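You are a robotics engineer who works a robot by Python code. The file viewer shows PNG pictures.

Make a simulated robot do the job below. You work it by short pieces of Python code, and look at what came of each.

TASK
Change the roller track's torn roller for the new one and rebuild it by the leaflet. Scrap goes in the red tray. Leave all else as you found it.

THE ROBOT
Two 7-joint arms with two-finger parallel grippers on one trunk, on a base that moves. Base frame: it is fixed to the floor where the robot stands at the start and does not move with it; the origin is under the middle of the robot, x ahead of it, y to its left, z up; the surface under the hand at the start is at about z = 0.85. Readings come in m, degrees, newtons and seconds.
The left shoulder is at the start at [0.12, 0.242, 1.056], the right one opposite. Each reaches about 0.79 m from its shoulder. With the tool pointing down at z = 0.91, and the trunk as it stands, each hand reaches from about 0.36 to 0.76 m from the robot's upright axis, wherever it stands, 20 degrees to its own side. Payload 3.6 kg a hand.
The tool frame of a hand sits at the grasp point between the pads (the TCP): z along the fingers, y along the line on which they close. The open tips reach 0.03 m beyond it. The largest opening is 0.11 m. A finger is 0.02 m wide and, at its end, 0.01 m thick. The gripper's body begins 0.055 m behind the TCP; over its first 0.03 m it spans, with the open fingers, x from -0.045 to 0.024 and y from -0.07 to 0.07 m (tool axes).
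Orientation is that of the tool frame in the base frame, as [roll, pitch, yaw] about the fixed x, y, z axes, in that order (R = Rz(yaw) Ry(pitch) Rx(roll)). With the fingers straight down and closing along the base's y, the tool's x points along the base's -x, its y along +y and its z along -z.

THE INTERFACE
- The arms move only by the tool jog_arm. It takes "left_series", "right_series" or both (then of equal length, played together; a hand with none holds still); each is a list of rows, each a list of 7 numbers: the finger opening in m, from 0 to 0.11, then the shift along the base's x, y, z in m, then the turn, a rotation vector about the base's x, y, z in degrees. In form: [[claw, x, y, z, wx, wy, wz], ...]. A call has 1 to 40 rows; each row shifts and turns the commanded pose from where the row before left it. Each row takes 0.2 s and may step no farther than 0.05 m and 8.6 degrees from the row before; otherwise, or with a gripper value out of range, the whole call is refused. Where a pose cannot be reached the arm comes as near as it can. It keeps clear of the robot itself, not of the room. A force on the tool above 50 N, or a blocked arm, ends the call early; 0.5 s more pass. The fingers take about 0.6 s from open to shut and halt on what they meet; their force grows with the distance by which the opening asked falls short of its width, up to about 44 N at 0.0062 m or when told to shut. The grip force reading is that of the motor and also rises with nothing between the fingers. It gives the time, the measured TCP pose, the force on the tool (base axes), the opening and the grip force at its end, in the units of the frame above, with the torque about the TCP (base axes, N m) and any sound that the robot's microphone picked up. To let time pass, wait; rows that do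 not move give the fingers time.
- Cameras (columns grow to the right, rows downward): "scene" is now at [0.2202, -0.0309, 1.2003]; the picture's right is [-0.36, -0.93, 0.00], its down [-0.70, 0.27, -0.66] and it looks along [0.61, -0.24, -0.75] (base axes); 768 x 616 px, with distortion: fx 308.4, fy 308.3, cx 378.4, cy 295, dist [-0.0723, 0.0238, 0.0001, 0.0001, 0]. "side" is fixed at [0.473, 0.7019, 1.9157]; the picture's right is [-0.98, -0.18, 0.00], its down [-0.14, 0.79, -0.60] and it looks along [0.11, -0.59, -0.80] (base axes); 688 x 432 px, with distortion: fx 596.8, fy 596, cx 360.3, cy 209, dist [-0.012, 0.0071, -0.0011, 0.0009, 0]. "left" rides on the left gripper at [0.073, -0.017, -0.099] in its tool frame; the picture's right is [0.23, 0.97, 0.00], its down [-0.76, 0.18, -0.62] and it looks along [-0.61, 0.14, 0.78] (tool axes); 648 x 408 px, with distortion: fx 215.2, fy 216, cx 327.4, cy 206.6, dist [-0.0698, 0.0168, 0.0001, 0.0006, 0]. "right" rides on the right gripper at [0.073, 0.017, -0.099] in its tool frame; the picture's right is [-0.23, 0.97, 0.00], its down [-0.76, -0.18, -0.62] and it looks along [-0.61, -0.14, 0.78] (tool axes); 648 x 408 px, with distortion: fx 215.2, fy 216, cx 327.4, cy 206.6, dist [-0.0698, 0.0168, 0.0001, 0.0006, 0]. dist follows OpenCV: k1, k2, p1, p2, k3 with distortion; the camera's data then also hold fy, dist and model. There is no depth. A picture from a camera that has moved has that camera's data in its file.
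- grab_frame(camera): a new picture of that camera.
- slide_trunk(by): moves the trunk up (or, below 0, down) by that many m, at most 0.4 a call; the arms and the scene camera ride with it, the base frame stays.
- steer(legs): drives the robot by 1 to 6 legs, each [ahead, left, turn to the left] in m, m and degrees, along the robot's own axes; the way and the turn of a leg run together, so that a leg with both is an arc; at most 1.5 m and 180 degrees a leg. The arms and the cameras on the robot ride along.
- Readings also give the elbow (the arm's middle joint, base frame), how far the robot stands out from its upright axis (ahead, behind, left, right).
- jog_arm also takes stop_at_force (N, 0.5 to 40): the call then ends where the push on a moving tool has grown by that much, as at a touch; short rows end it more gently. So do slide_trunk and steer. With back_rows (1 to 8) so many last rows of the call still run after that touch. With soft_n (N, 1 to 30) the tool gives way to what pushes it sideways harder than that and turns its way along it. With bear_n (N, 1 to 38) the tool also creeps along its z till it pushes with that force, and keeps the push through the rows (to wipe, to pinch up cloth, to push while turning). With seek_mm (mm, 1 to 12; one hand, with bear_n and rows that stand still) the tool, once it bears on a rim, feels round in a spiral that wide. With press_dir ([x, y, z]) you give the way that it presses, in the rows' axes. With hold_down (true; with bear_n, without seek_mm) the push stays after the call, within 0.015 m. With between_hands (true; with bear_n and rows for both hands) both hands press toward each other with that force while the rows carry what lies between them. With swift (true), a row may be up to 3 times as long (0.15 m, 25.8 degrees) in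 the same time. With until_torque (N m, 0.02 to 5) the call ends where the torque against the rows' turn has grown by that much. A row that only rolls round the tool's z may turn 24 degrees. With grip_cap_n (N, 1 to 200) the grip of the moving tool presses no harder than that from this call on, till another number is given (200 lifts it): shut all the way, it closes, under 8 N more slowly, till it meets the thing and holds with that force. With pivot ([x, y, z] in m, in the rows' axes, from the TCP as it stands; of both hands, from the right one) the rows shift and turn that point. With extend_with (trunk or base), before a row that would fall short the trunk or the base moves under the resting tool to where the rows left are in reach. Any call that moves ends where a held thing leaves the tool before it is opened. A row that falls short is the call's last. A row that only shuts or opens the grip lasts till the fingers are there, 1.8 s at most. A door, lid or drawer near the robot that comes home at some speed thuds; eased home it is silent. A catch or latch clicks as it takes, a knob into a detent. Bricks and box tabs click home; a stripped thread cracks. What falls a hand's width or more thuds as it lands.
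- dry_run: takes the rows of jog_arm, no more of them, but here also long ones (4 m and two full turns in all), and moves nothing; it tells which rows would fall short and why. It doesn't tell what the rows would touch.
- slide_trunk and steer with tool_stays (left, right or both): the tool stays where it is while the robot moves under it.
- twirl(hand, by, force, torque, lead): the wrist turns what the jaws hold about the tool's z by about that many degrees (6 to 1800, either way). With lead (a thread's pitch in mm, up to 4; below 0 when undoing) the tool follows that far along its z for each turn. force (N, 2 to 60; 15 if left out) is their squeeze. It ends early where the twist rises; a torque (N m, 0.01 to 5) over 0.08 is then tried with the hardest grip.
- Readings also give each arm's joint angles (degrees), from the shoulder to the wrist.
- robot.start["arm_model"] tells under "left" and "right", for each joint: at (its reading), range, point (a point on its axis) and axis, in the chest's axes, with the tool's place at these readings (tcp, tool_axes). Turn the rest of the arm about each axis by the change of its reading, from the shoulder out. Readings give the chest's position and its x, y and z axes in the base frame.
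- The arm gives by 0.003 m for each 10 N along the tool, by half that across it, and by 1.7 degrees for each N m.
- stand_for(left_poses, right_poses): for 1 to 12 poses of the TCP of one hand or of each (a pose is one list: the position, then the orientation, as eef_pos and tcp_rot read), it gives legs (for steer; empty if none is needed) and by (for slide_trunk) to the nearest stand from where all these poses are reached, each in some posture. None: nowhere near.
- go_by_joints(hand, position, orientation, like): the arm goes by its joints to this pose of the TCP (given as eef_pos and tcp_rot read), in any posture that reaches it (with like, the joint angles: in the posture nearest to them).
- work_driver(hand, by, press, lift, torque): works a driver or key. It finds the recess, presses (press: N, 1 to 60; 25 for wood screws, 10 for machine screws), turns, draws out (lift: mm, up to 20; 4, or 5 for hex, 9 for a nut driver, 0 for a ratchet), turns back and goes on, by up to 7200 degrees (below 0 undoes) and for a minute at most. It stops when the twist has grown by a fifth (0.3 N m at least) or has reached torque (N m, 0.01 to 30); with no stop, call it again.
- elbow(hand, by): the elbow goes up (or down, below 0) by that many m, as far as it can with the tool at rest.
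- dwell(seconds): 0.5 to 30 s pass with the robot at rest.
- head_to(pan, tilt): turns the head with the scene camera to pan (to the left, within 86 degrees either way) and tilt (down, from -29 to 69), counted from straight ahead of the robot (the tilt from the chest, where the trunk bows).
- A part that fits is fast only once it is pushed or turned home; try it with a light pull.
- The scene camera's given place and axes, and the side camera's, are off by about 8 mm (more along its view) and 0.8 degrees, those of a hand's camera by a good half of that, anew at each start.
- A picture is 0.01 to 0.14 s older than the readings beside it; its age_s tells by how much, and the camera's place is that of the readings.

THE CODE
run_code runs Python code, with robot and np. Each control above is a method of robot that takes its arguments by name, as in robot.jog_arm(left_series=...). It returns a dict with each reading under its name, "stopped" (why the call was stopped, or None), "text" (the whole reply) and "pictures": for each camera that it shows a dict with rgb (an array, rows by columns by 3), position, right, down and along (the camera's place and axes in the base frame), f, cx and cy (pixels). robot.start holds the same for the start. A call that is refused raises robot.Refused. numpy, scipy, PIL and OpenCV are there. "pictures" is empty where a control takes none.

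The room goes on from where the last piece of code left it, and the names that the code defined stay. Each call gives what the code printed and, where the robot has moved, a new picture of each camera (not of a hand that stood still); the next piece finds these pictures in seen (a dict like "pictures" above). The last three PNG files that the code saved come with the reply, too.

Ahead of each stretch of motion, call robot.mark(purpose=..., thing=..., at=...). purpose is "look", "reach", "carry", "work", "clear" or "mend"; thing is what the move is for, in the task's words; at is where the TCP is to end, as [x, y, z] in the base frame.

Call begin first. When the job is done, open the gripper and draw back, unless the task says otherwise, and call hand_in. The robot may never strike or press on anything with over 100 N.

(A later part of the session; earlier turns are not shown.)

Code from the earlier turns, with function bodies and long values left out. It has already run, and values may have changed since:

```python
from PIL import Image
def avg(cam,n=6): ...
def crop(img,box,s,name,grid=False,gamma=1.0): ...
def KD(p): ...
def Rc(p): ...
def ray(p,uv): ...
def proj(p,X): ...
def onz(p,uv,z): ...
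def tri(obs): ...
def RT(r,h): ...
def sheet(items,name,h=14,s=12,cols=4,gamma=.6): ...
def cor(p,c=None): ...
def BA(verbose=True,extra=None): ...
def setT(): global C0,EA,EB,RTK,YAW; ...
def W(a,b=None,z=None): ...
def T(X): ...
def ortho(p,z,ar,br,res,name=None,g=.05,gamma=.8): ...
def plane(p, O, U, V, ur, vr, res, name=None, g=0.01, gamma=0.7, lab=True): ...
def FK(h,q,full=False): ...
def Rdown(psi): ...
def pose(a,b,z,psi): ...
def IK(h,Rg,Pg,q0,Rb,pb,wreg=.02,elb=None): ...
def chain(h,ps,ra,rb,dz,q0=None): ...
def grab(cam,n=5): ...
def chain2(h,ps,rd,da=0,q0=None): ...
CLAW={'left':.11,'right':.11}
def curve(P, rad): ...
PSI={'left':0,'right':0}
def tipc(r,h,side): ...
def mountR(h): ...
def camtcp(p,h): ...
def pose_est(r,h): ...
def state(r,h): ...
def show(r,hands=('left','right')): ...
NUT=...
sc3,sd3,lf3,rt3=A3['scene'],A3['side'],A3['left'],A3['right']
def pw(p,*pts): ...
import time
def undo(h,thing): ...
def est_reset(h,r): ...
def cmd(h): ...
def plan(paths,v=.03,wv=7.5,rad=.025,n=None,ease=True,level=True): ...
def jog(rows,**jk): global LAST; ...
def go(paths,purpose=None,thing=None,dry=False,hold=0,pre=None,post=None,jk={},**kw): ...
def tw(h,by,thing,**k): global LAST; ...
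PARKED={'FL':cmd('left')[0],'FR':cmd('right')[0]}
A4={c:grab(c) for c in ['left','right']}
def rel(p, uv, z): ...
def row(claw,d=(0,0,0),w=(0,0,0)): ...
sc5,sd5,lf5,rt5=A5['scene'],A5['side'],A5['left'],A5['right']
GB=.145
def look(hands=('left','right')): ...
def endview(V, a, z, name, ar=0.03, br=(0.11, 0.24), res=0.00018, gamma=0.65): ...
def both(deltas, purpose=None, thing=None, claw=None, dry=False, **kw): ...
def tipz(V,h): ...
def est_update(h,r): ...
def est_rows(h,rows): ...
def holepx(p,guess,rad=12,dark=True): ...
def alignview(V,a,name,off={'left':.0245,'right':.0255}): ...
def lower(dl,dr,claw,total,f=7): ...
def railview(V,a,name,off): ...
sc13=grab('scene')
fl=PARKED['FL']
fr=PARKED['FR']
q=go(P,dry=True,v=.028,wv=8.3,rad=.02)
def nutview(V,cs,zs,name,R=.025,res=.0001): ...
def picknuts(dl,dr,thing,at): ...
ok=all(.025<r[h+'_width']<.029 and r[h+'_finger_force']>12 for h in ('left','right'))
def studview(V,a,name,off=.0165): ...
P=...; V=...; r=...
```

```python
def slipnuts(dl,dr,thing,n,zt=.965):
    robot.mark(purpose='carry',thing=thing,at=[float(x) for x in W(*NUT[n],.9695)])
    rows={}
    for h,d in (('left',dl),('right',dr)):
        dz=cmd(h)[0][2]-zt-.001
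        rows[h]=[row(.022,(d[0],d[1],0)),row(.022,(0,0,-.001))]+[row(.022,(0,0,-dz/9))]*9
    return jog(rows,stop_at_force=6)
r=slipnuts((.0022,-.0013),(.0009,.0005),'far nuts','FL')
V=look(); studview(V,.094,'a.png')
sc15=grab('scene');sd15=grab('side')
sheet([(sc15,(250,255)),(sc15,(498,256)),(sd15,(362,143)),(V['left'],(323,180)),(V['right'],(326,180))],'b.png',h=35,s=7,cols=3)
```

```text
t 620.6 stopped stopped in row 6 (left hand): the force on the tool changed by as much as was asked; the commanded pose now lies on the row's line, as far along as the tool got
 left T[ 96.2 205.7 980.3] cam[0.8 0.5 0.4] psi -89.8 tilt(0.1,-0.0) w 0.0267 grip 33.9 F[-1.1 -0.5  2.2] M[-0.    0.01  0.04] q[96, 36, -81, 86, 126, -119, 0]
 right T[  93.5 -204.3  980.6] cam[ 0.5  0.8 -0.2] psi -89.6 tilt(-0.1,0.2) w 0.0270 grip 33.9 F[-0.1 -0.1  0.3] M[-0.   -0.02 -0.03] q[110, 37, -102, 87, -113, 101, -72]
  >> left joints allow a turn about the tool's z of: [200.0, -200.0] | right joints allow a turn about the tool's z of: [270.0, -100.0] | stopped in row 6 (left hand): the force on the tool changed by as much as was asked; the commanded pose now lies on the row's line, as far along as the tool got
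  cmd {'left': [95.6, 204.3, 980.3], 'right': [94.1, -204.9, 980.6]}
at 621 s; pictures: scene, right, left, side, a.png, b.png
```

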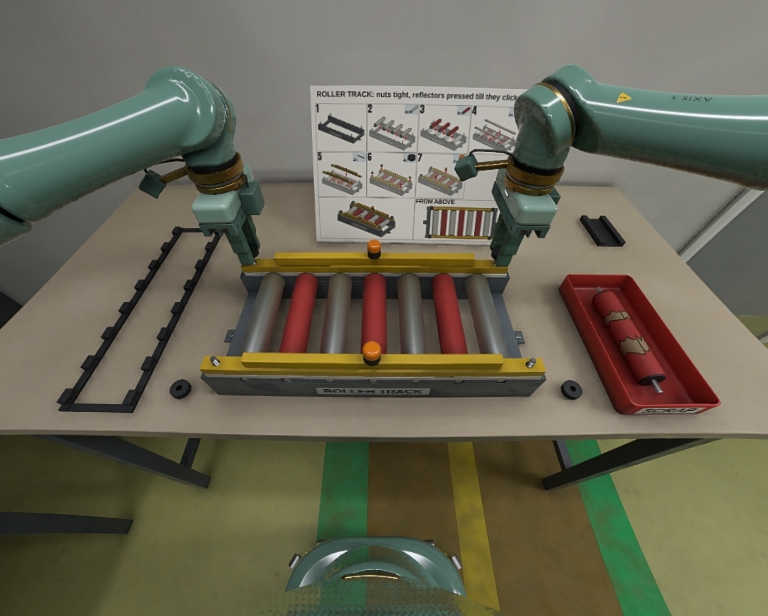

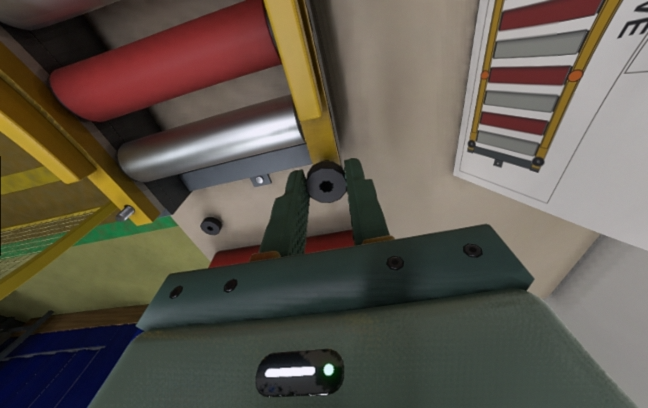

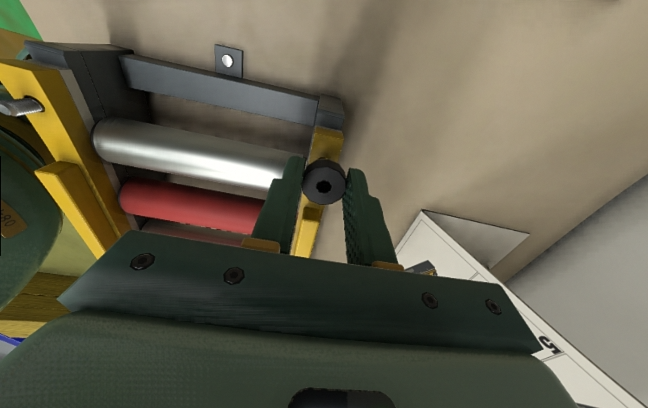

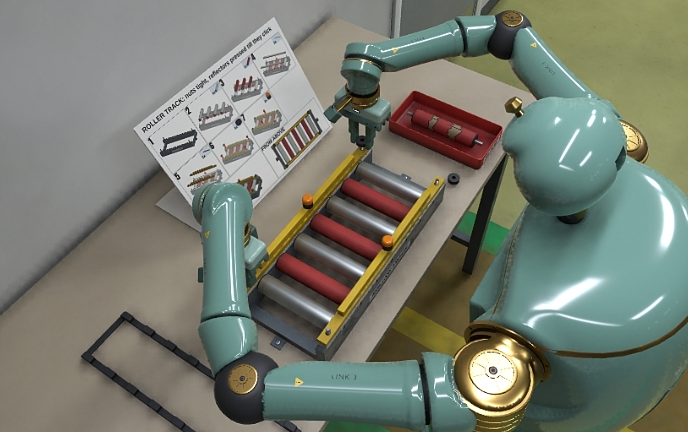

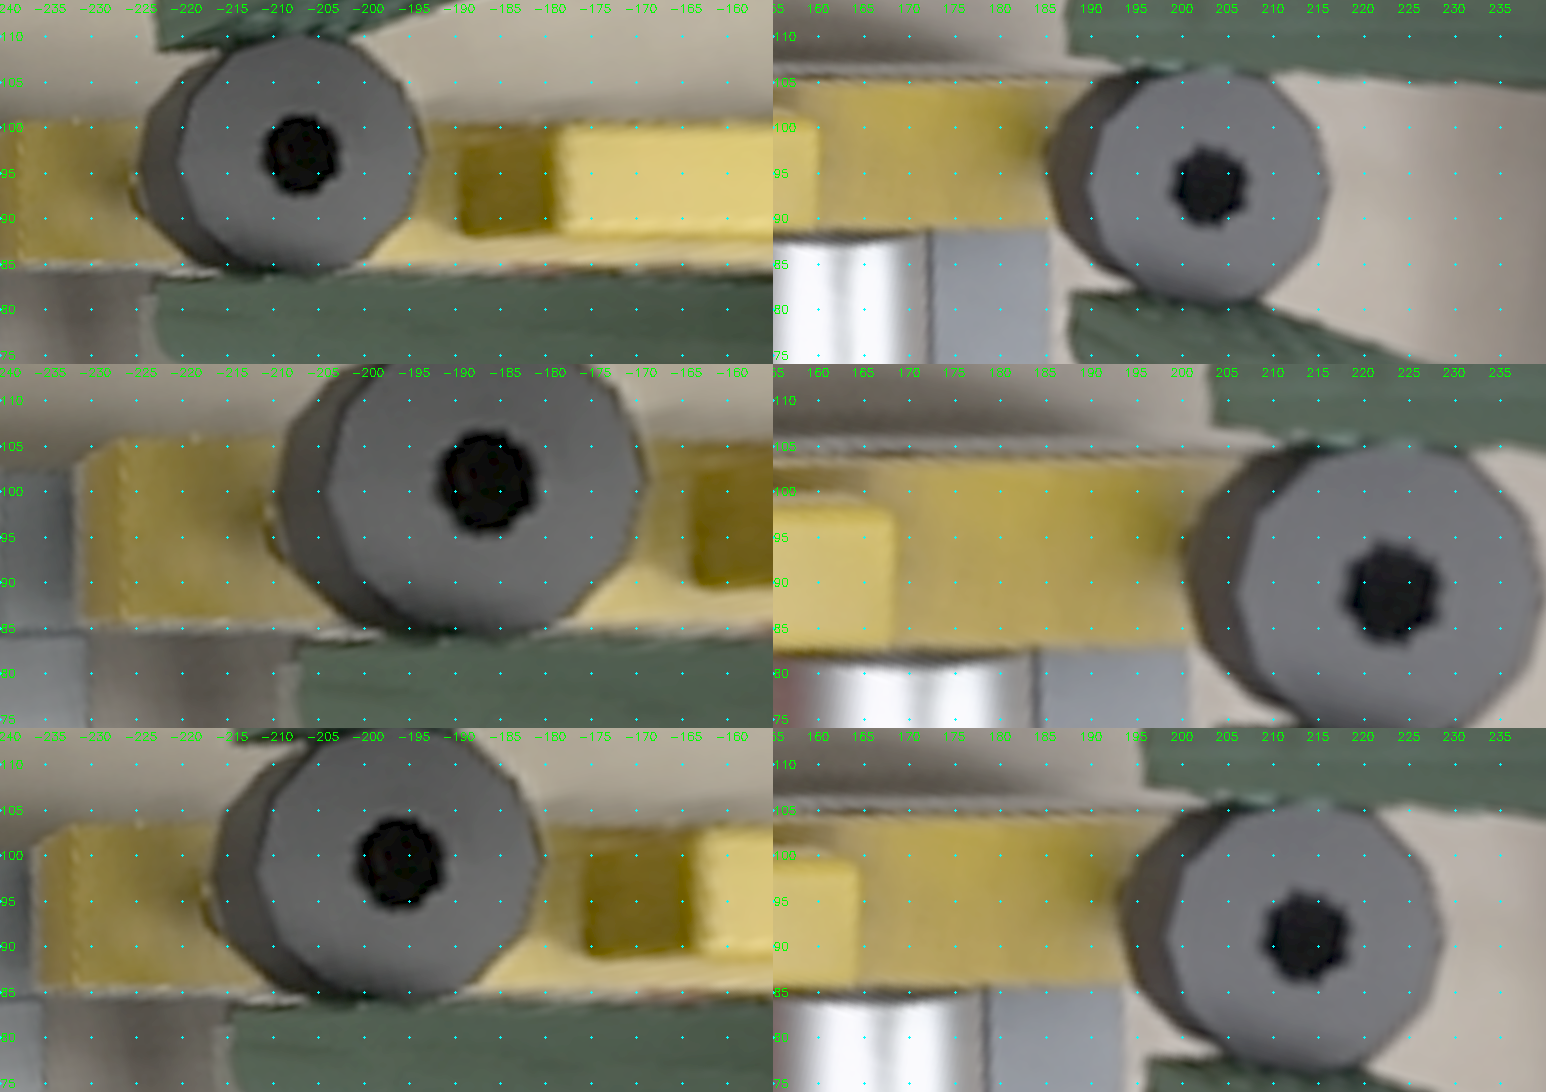

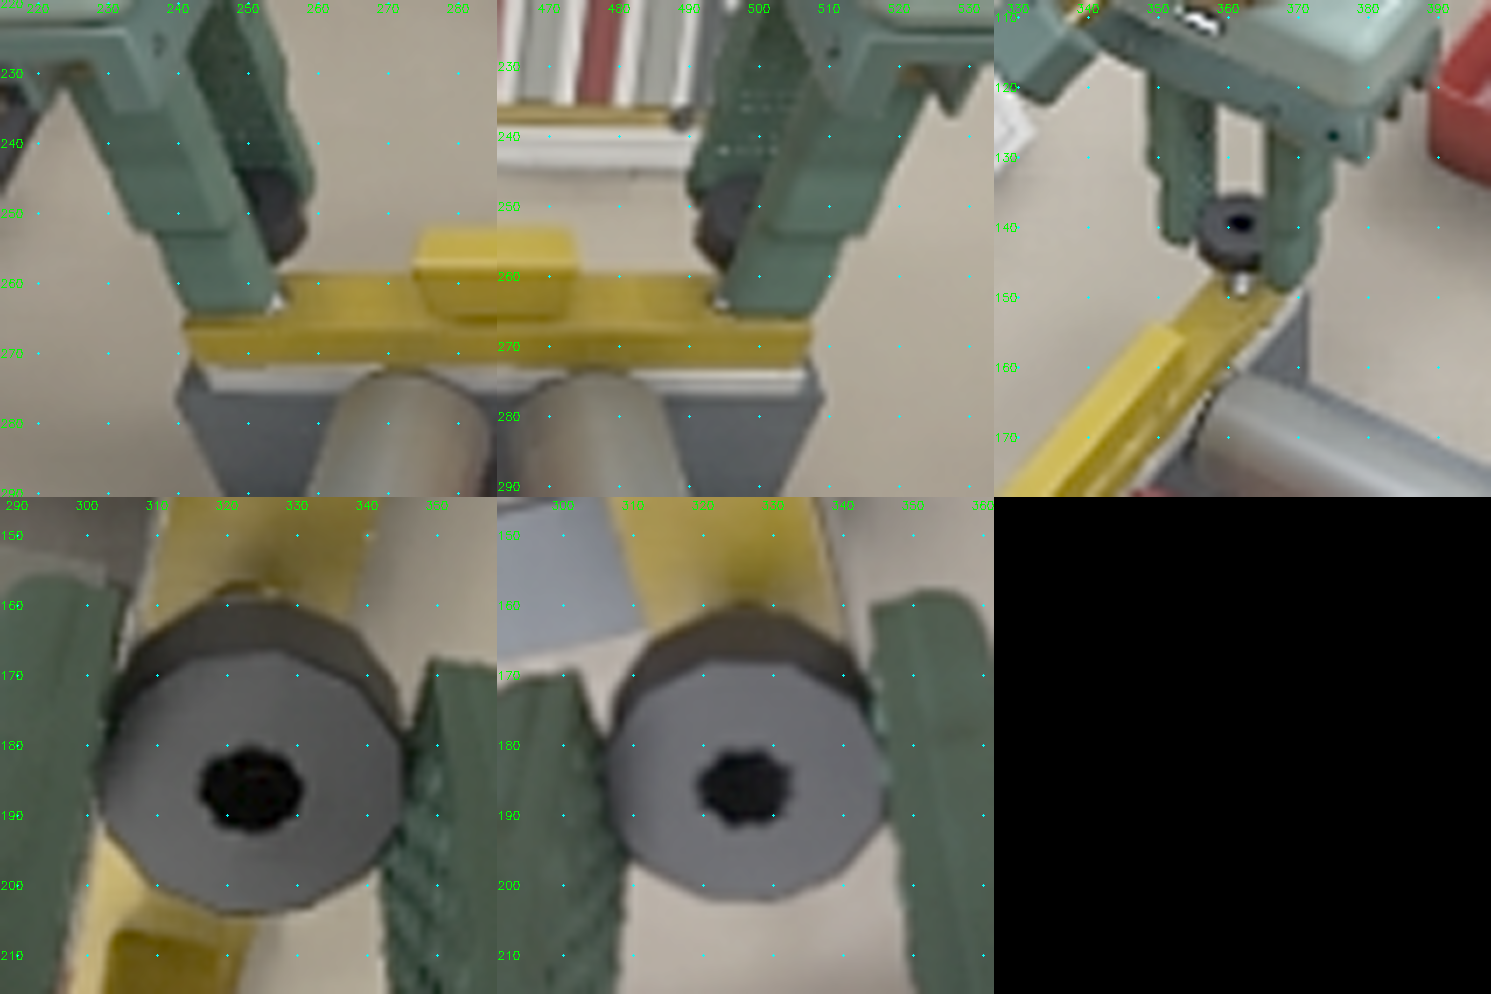

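```python
rows={}
for h,d in (('left',(-.0012,-.0005)),('right',(-.0002,-.001))):
    rows[h]=[row(.022,(d[0],d[1],.0004)),row(.022),row(.022,(0,0,-.001))]+[row(.022,(0,0,-.0016))]*9
r=jog(rows,stop_at_force=8)
V=look(); studview(V,.094,'a.png')
```

```text
t 622.5 stopped stopped in row 7 (left hand): the force on the tool changed by as much as was asked; the commanded pose now lies on the row's line, as far along as the tool got
 left T[ 96.2 203.2 980. ] cam[ 0.2  0.2 -0.4] psi -89.8 tilt(0.1,-0.0) w 0.0267 grip 33.7 F[ 0.4 -0.2  2.3] M[-0.01 -0.    0.01] q[96, 36, -81, 87, 126, -118, 0]
 right T[  93.5 -204.   976.9] cam[ 0.4  0.5 -0.2] psi -89.6 tilt(-0.1,0.3) w 0.0270 grip 33.9 F[ 0.2 -0.7 -0.3] M[-0.01  0.03 -0.01] q[109, 37, -102, 87, -113, 101, -72]
  >> left joints allow a turn about the tool's z of: [200.0, -200.0] | right joints allow a turn about the tool's z of: [270.0, -100.0] | stopped in row 7 (left hand): the force on the tool changed by as much as was asked; the commanded pose now lies on the row's line, as far along as the tool got
  cmd {'left': [94.4, 203.8, 980.0], 'right': [93.9, -205.9, 976.9]}
at 623 s; pictures: scene, right, side, a.png
```

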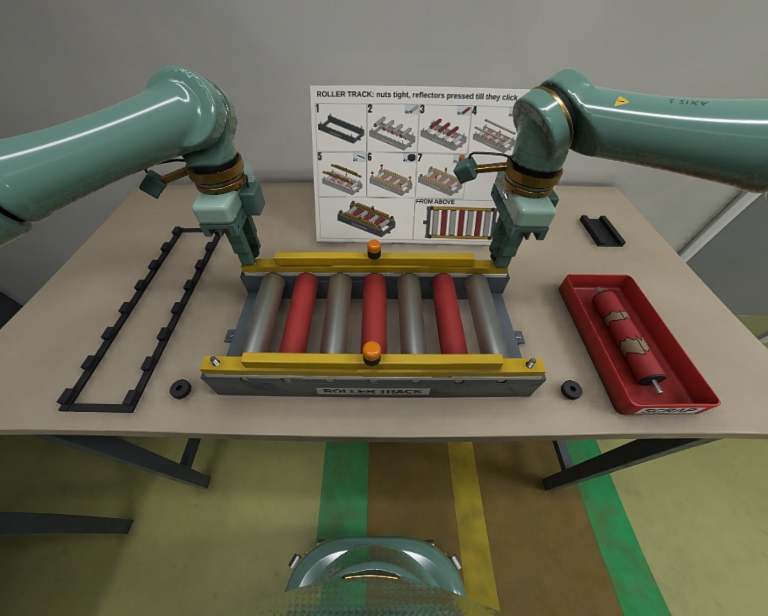

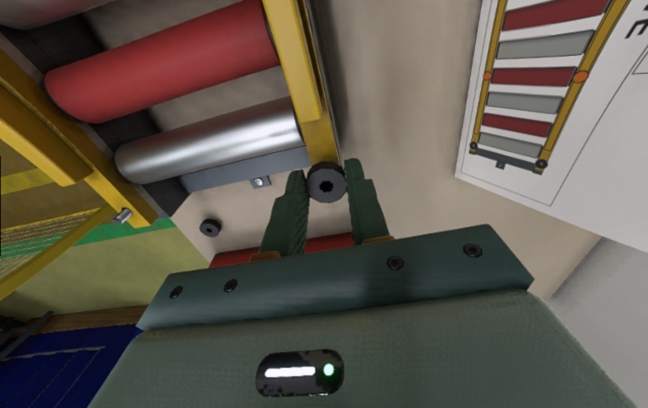

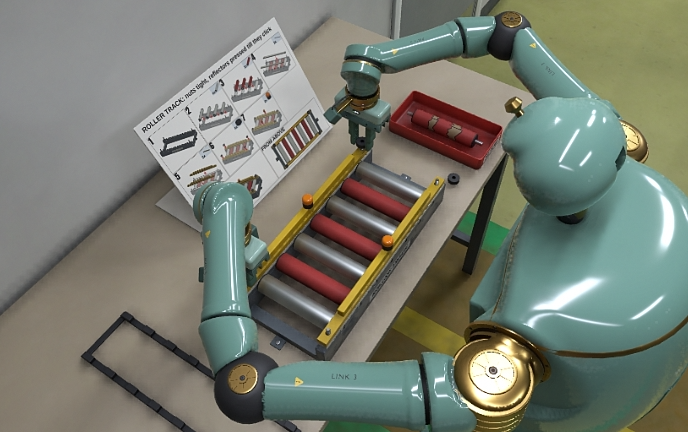

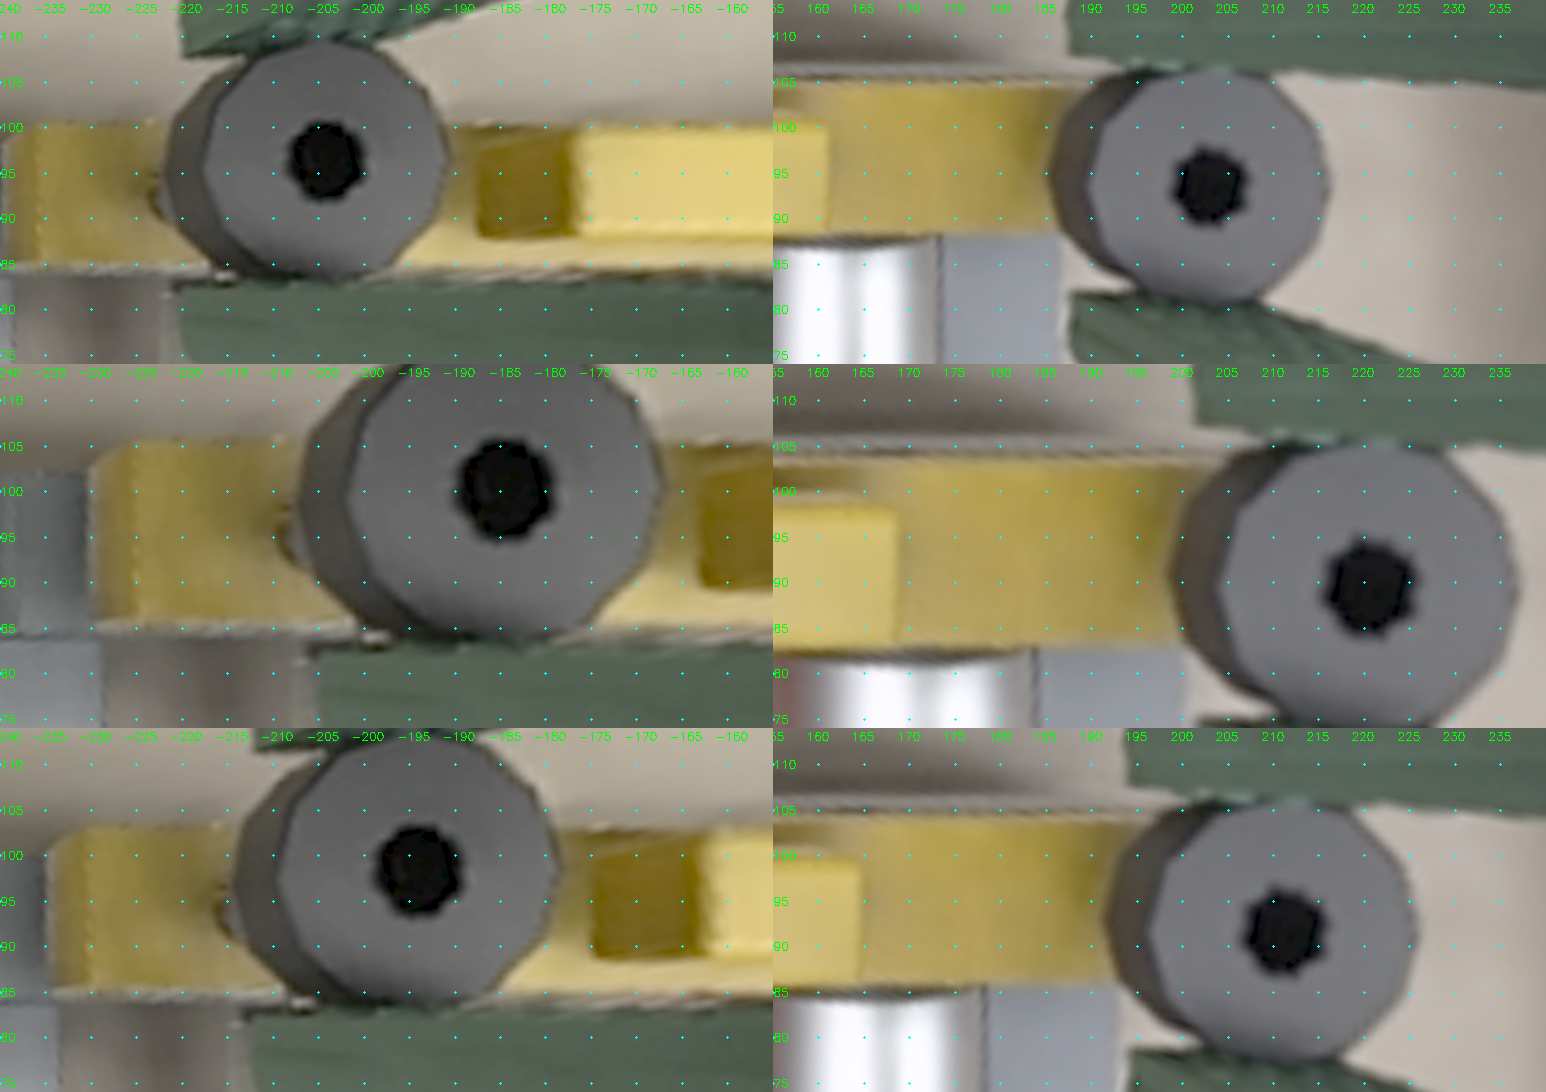

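```python
robot.mark(purpose='work',thing='far left nut',at=[float(x) for x in W(*NUT['FL'],.9695)])
r=jog({'left':[row(.022)]*3},bear_n=8,seek_mm=3)
print(r['text'][-500:])
V=look(); studview(V,.094,'a.png')
```

```text
t 627.9 stopped stopped in row 3 (left hand): it sank and bears again, or is held from two sides; the commanded pose is now the measured one
 left T[ 93.4 205.3 970.9] cam[-0.3  0.1 -0.4] psi -89.9 tilt(-0.1,-0.5) w 0.0267 grip 33.8 F[-2.2 -0.8  0.7] M[-0.03 -0.03  0.01] q[94, 37, -81, 87, 125, -117, -1]
  >> left joints allow a turn about the tool's z of: [190.0, -200.0] | the left tool went since the first touch: [-0.0004, 0.0021, -0.009] | stopped in row 3 (left hand): it sank and bears again, or is held from two sides; the commanded pose is now the measured one
  cmd {'left': [93.4, 205.3, 970.9]}
0.0, -200.0]
the left tool went since the first touch: [-0.0004, 0.0021, -0.009]
trunk travel left (down, up): [-0.272, 0.491]
robot x, y, heading: [0.1898, 0.1947, -22.3]
stands out: [0.613, 0.306, 0.477, 0.477]
chest position: [0.2465, 0.1733, 1.1596]
chest axes: [[0.9116, -0.3726, -0.1738], [0.3784, 0.9256, 0.0001], [0.1608, -0.0659, 0.9848]]
head pan, tilt: [0.0, 49.9]
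stopped in row 3 (left hand): it sank and bears again, or is held from two sides; the commanded pose is now the measured one
at 628 s; pictures: scene, left, side, a.png
```

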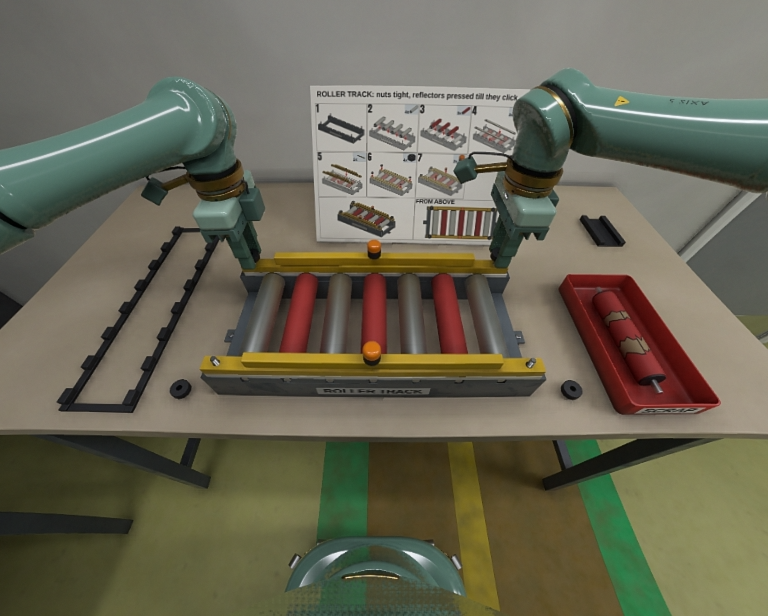

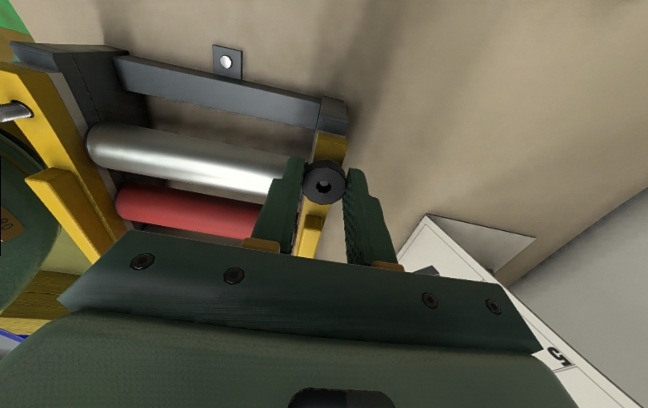

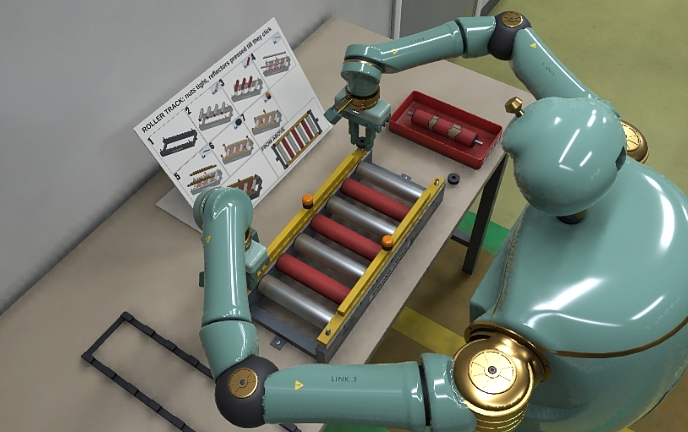

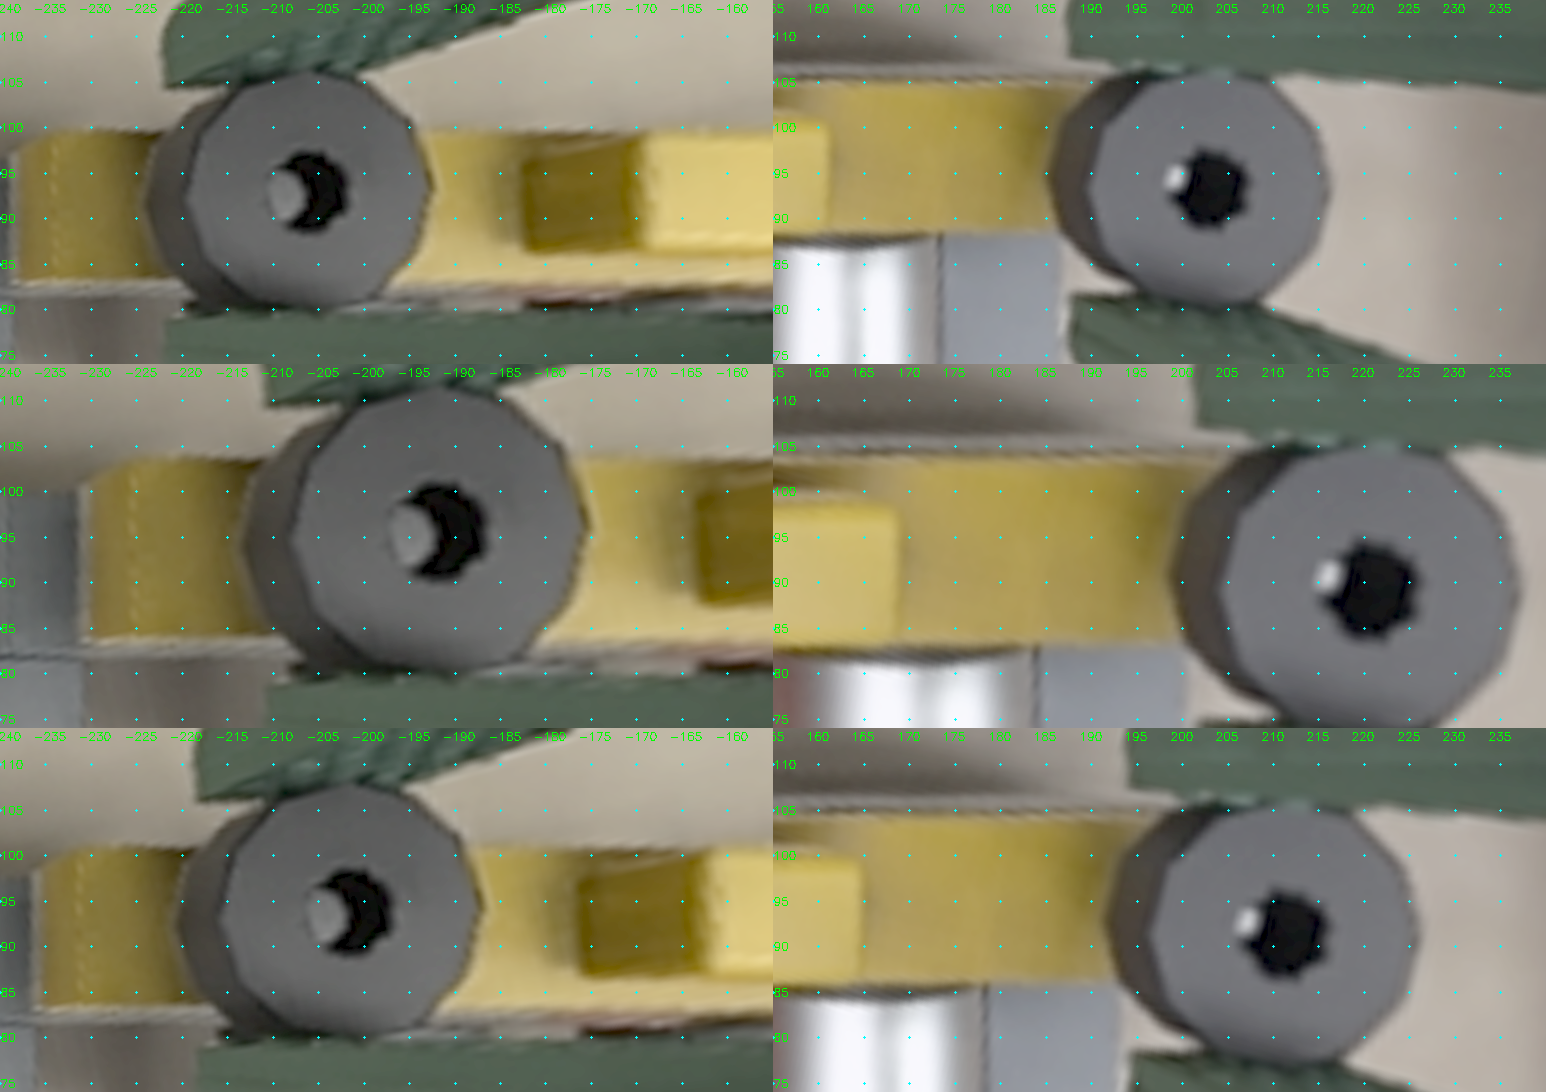

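```python
robot.mark(purpose='carry',thing='far right nut',at=[float(x) for x in W(*NUT['FR'],.9695)])
r=jog({'right':[row(.022,(0,0,-.0016))]*7,'left':[row(.022,(-.0003,0,-.0007))]+[row(.022)]*6},stop_at_force=6)
t0=time.time()
r=tw('left',720,'far left nut',force=15,lead=1.25)
V=look(); 
sheet([(V['left'],(323,183)),(V['right'],(326,183))],'a.png',h=45,s=7,cols=2,gamma=.5)
```

```text
t 629.8 stopped stopped in row 7 (right hand): the force on the tool changed by as much as was asked; the commanded pose now lies on the row's line, as far along as the tool got
 right T[  93.4 -204.6  972.4] cam[ 0.8 -1.  -0.8] psi -89.7 tilt(-0.1,0.2) w 0.0270 grip 34.3 F[-1.7  0.1  1.4] M[-0.02  0.04 -0.01] q[109, 36, -102, 87, -113, 100, -72]
 left T[ 93.4 205.3 971. ] cam[-0.3  0.1 -0.3] psi -89.9 tilt(-0.0,-0.5) w 0.0267 grip 33.9 F[-0.8 -0.5  0.3] M[0.02 0.01 0.  ] q[94, 37, -81, 87, 125, -117, -1]
  >> left joints allow a turn about the tool's z of: [190.0, -200.0] | right joints allow a turn about the tool's z of: [270.0, -100.0] | stopped in row 7 (right hand): the force on the tool changed by as much as was asked; the commanded pose now lies on the row's line, as far along as the tool got
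  cmd {'right': [93.9, -205.9, 972.4], 'left': [93.4, 205.3, 971.0]}
t 675.1 stopped None
 left T[ 94.3 205.7 970. ] cam[ 0.1 -0.1 -0.5] psi -90.3 tilt(0.3,-0.9) w 0.0422 grip 0.1 F[ 0.1  0.  -0.2] M[ 0.03 -0.02 -0.01] q[101, 38, -90, 87, 126, -108, -6]
  >> fingers rolled: 720.0 | strokes: 6
at 675 s; pictures: scene, right, left, side, a.png
```

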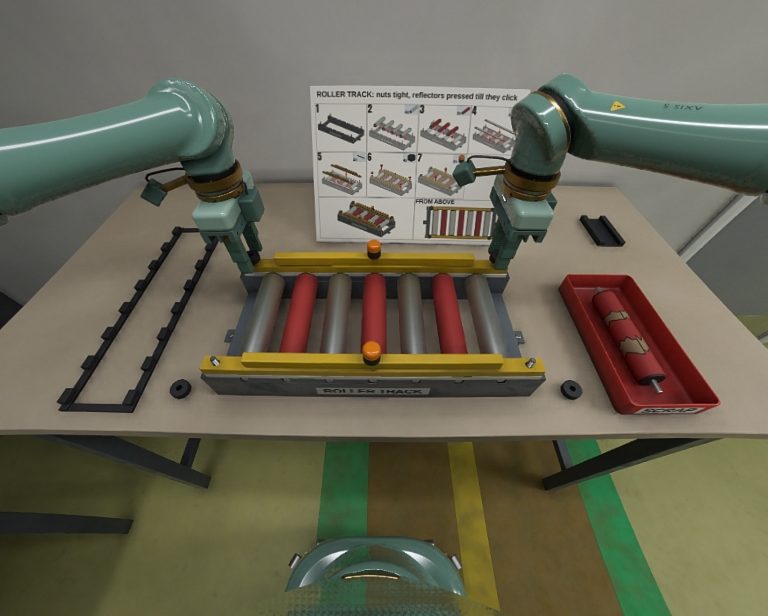

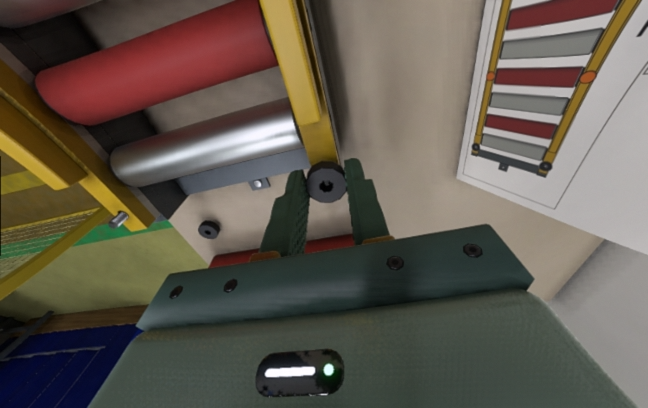

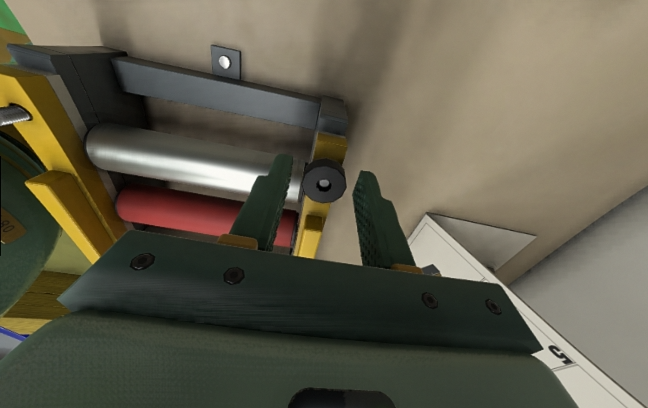

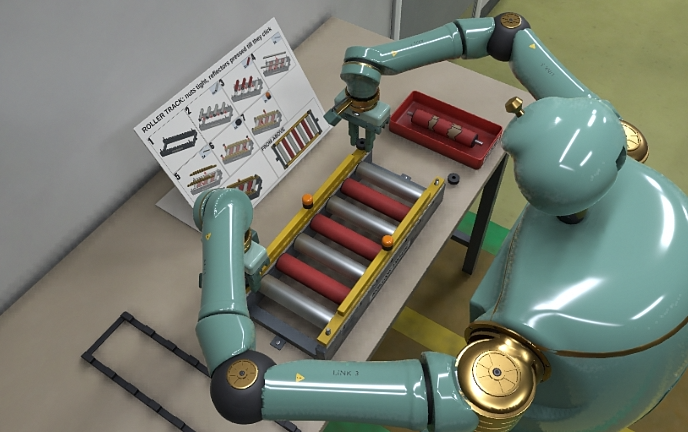

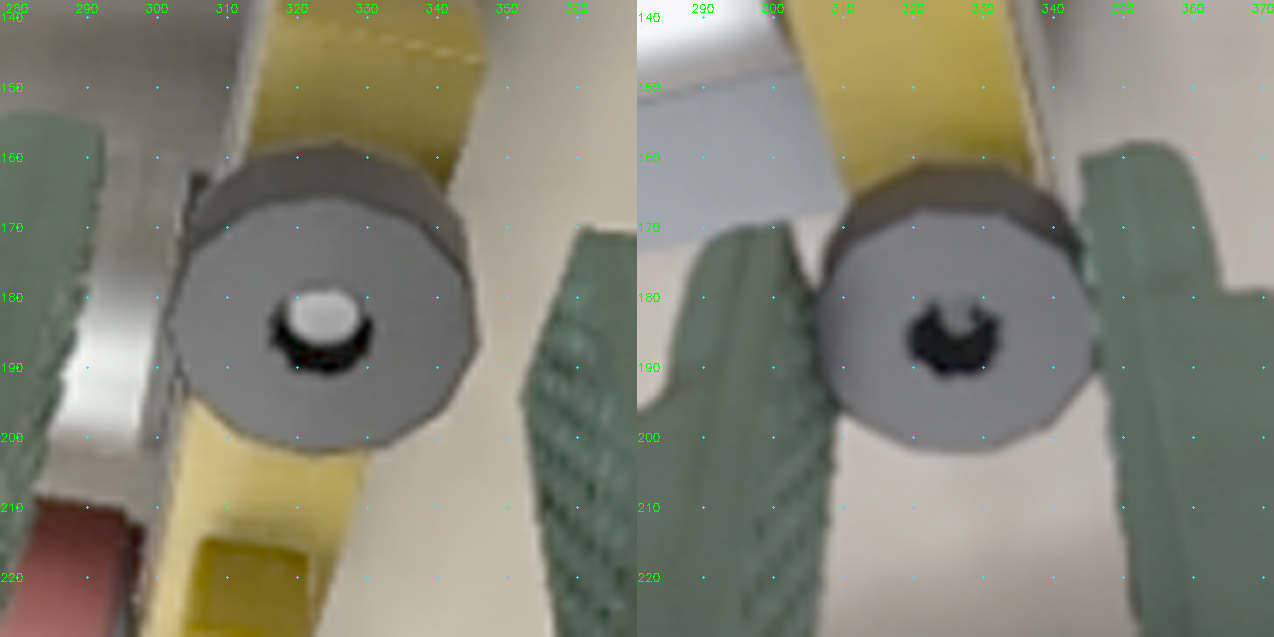

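```python
def doup(h,thing,first=1800):
    for i in range(4):
        r=tw(h,first if i==0 else 1800,thing,force=15,lead=1.25,torque=0.7)
        if r['stopped']: break
    return r
r=doup('left','far left nut')
V=look(('left',)); 
sheet([(V['left'],(323,183)),(A4['left'],(327,188))],'a.png',h=45,s=7,cols=2,gamma=.5)
```

```text
t 750.1 stopped the twist at the wrist rose to the torque asked for
 left T[ 93.9 205.2 967.8] cam[-0.2 -0.7 -0.4] psi -155.7 tilt(-0.6,-0.6) w 0.0422 grip 0.0 F[-0.3 -0.1  0.2] M[-0.03  0.01  0.01] q[93, 36, -80, 86, 125, -118, -66]
  >> fingers rolled: 919.0 | strokes: 9 | stopped: the twist at the wrist rose to the torque asked for
at 750 s; pictures: scene, left, side, a.png
```

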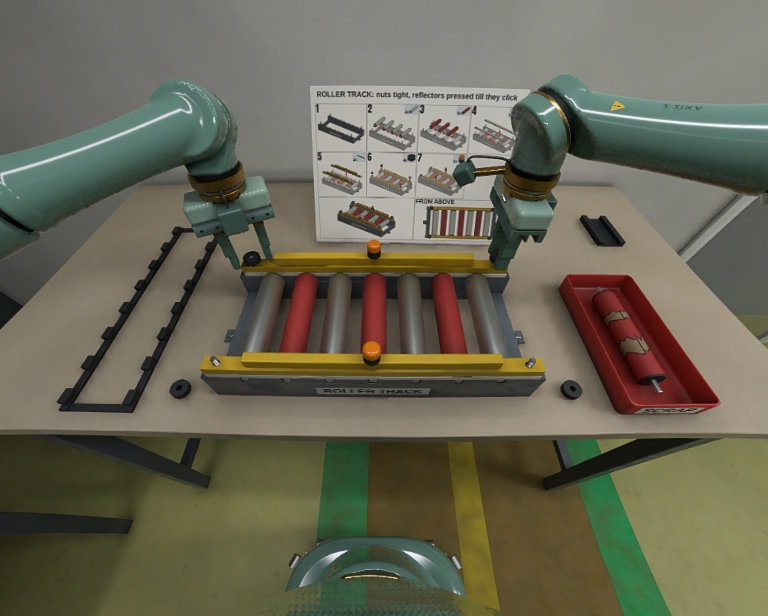

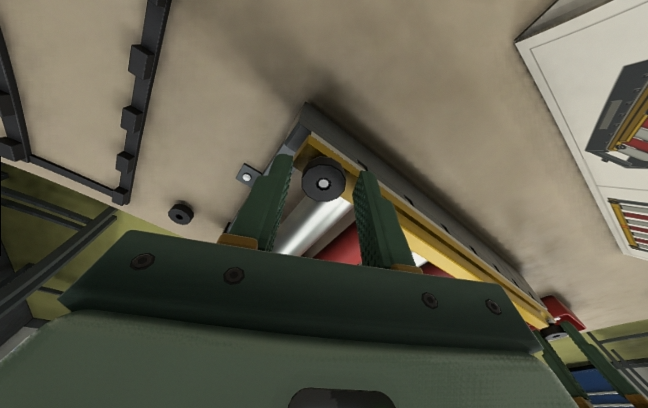

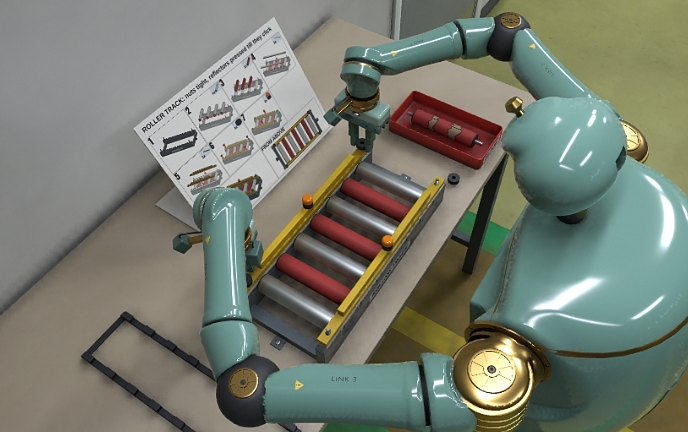

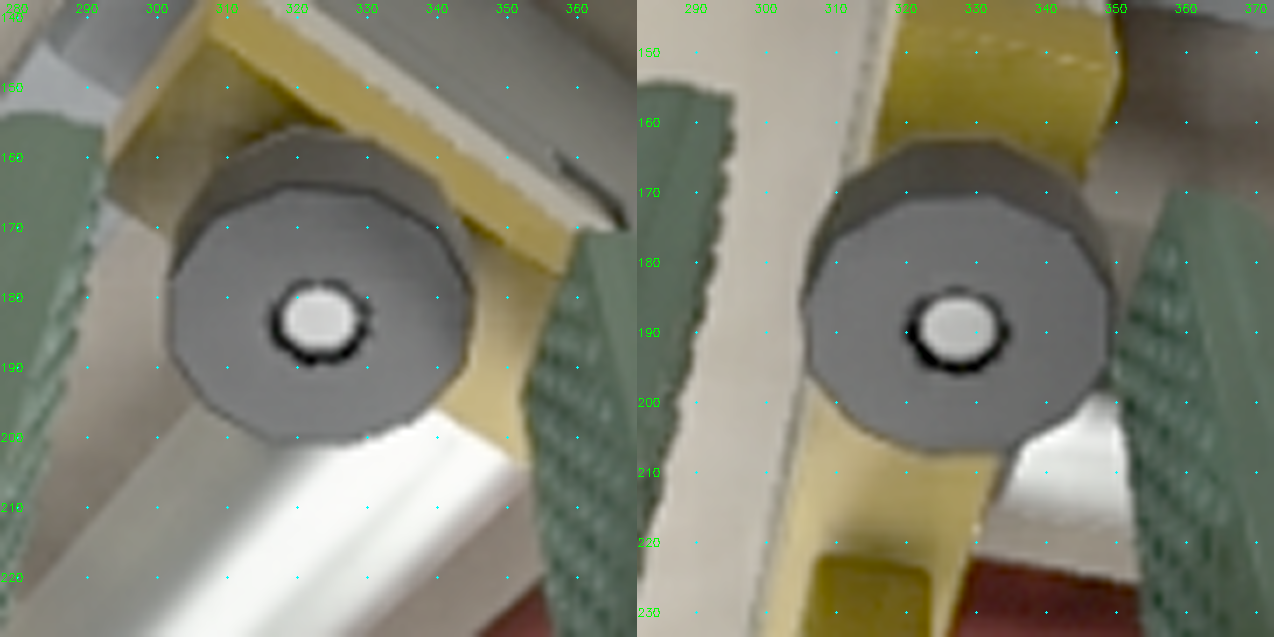

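```python
r=doup('right','far right nut')
V=look(('right',)); 
sheet([(V['right'],(326,183)),(rt3,(325,186))],'a.png',h=45,s=7,cols=2,gamma=.5)
```

```text
t 809.2 stopped None
 right T[  93.8 -204.6  968.5] cam[ 0.4 -0.1 -0.1] psi 19.9 tilt(0.1,-0.6) w 0.0426 grip 0.0 F[0.4 0.4 0.6] M[0.   0.   0.01] q[92, 36, -77, 88, -139, 121, 169]
  >> fingers rolled: 1150.0 | strokes: 7
t 860.2 stopped the twist at the wrist rose to the torque asked for
 right T[  93.5 -203.4  969.1] cam[ 1.   0.3 -0.5] psi 107.7 tilt(0.2,-0.8) w 0.0420 grip 0.0 F[1.3 1.1 0.1] M[-0.04  0.01  0.02] q[101, 37, -91, 87, -125, 110, 87]
  >> fingers rolled: 405.0 | strokes: 6 | stopped: the twist at the wrist rose to the torque asked for
at 860 s; pictures: scene, right, side, a.png
```

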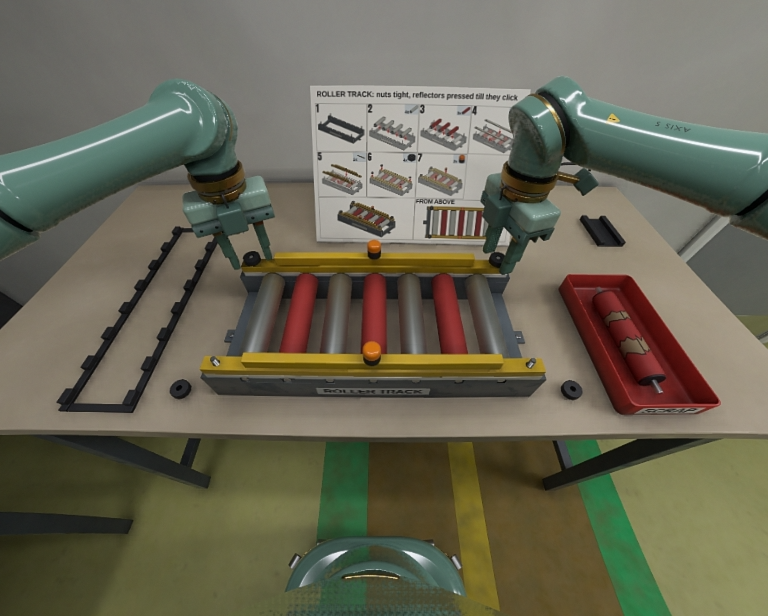

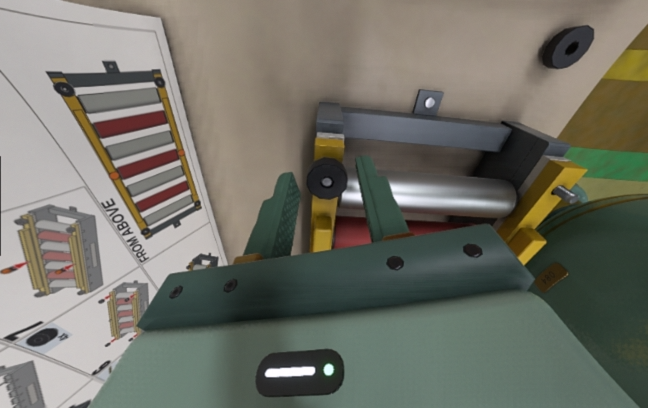

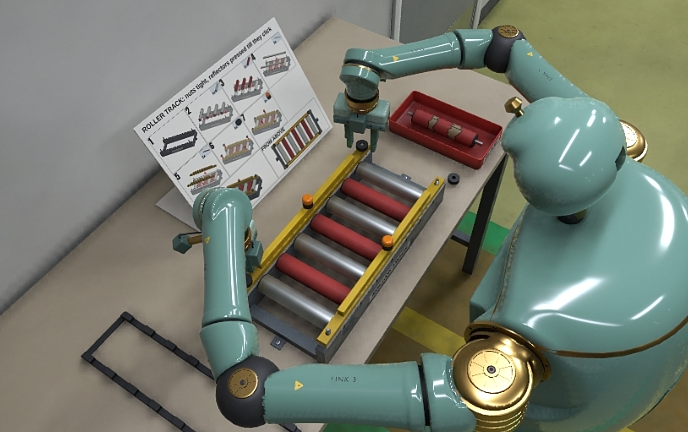

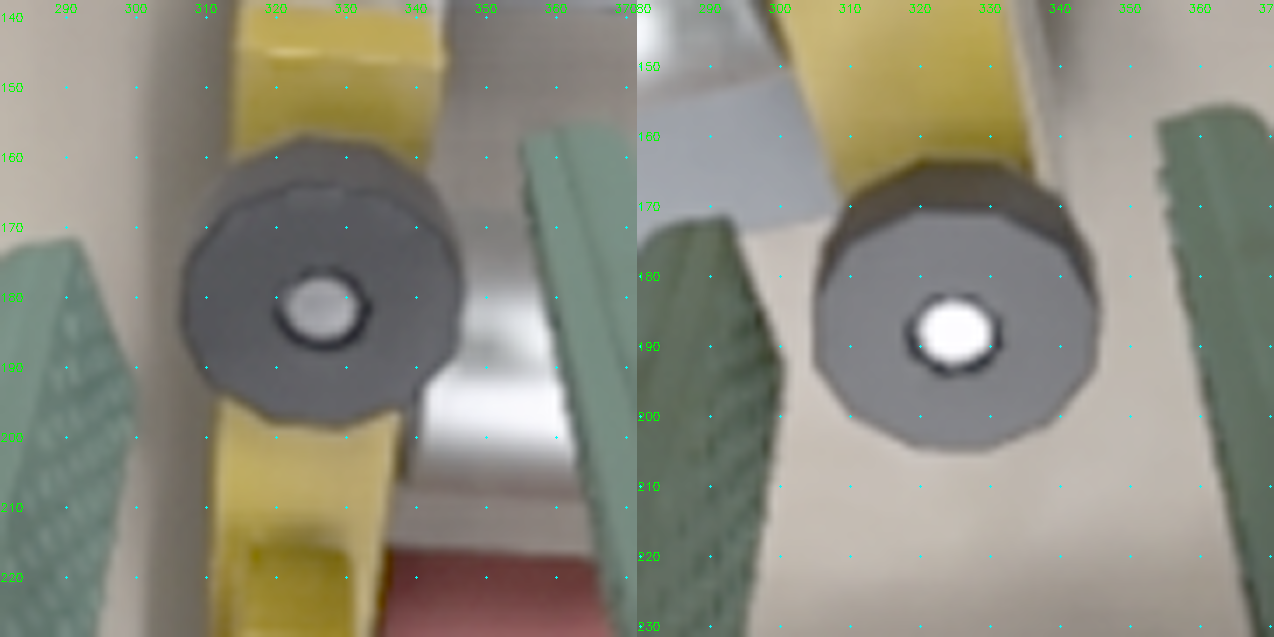

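```python
print(PSI,CLAW)
nl=PARKED['NL'];nr=PARKED['NR']; print(nl,nr)
pl=cmd('left')[0];pr=cmd('right')[0]
P={'left':[(pl[0],pl[1],1.012,PSI['left'],.042),(nl[0],nl[1],1.01,-95,.04),(nl[0],nl[1],.96,-90,.04),(nl[0],nl[1],.902,-90,.04)],
   'right':[(pr[0],pr[1],1.012,PSI['right'],.042),(nr[0],nr[1],1.01,-102,.04),(nr[0],nr[1],.96,-90,.04),(nr[0],nr[1],.902,-90,.04)]}
q=go(P,dry=True,v=.028,wv=8.3,rad=.018)
if 'every row' in q['text']: r=go(P,'reach','near nuts',v=.028,wv=8.3,rad=.018)
V=look(); nutview(V,{'left':nl,'right':nr},{h:(.866,tipz(V,h)) for h in V},'a.png')
```

```text
{'left': np.float64(-155.66609956900407), 'right': np.float64(-252.28299947970464)} {'left': 0.0422, 'right': 0.042}
[-0.1     0.29    0.8822] [-0.1    -0.295   0.8809]
25 rows: every row is in reach
t 865.7 stopped None
 left T[-100.2  290.   902.3] cam[0.4 0.1 0.3] psi -90.1 tilt(-0.0,-0.1) w 0.0408 grip 0.0 F[-0.2  0.4  0.1] M[ 0.04 -0.01  0.  ] q[94, 72, -97, 134, 110, -98, 2]
 right T[ -98.3 -296.7  903.8] cam[ 0.1 -0.4  0.2] psi -90.0 tilt(-0.1,-0.1) w 0.0409 grip 0.0 F[0.9 0.  0.6] M[-0.01  0.03 -0.04] q[108, 72, -113, 133, -126, 92, -56]
  >> left joints allow a turn about the tool's z of: [170.0, -170.0] | right joints allow a turn about the tool's z of: [230.0, -120.0]
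  cmd {'left': [-100.1, 290.0, 902.1], 'right': [-99.3, -295.7, 902.7]}
at 866 s; pictures: scene, right, left, side, a.png
```

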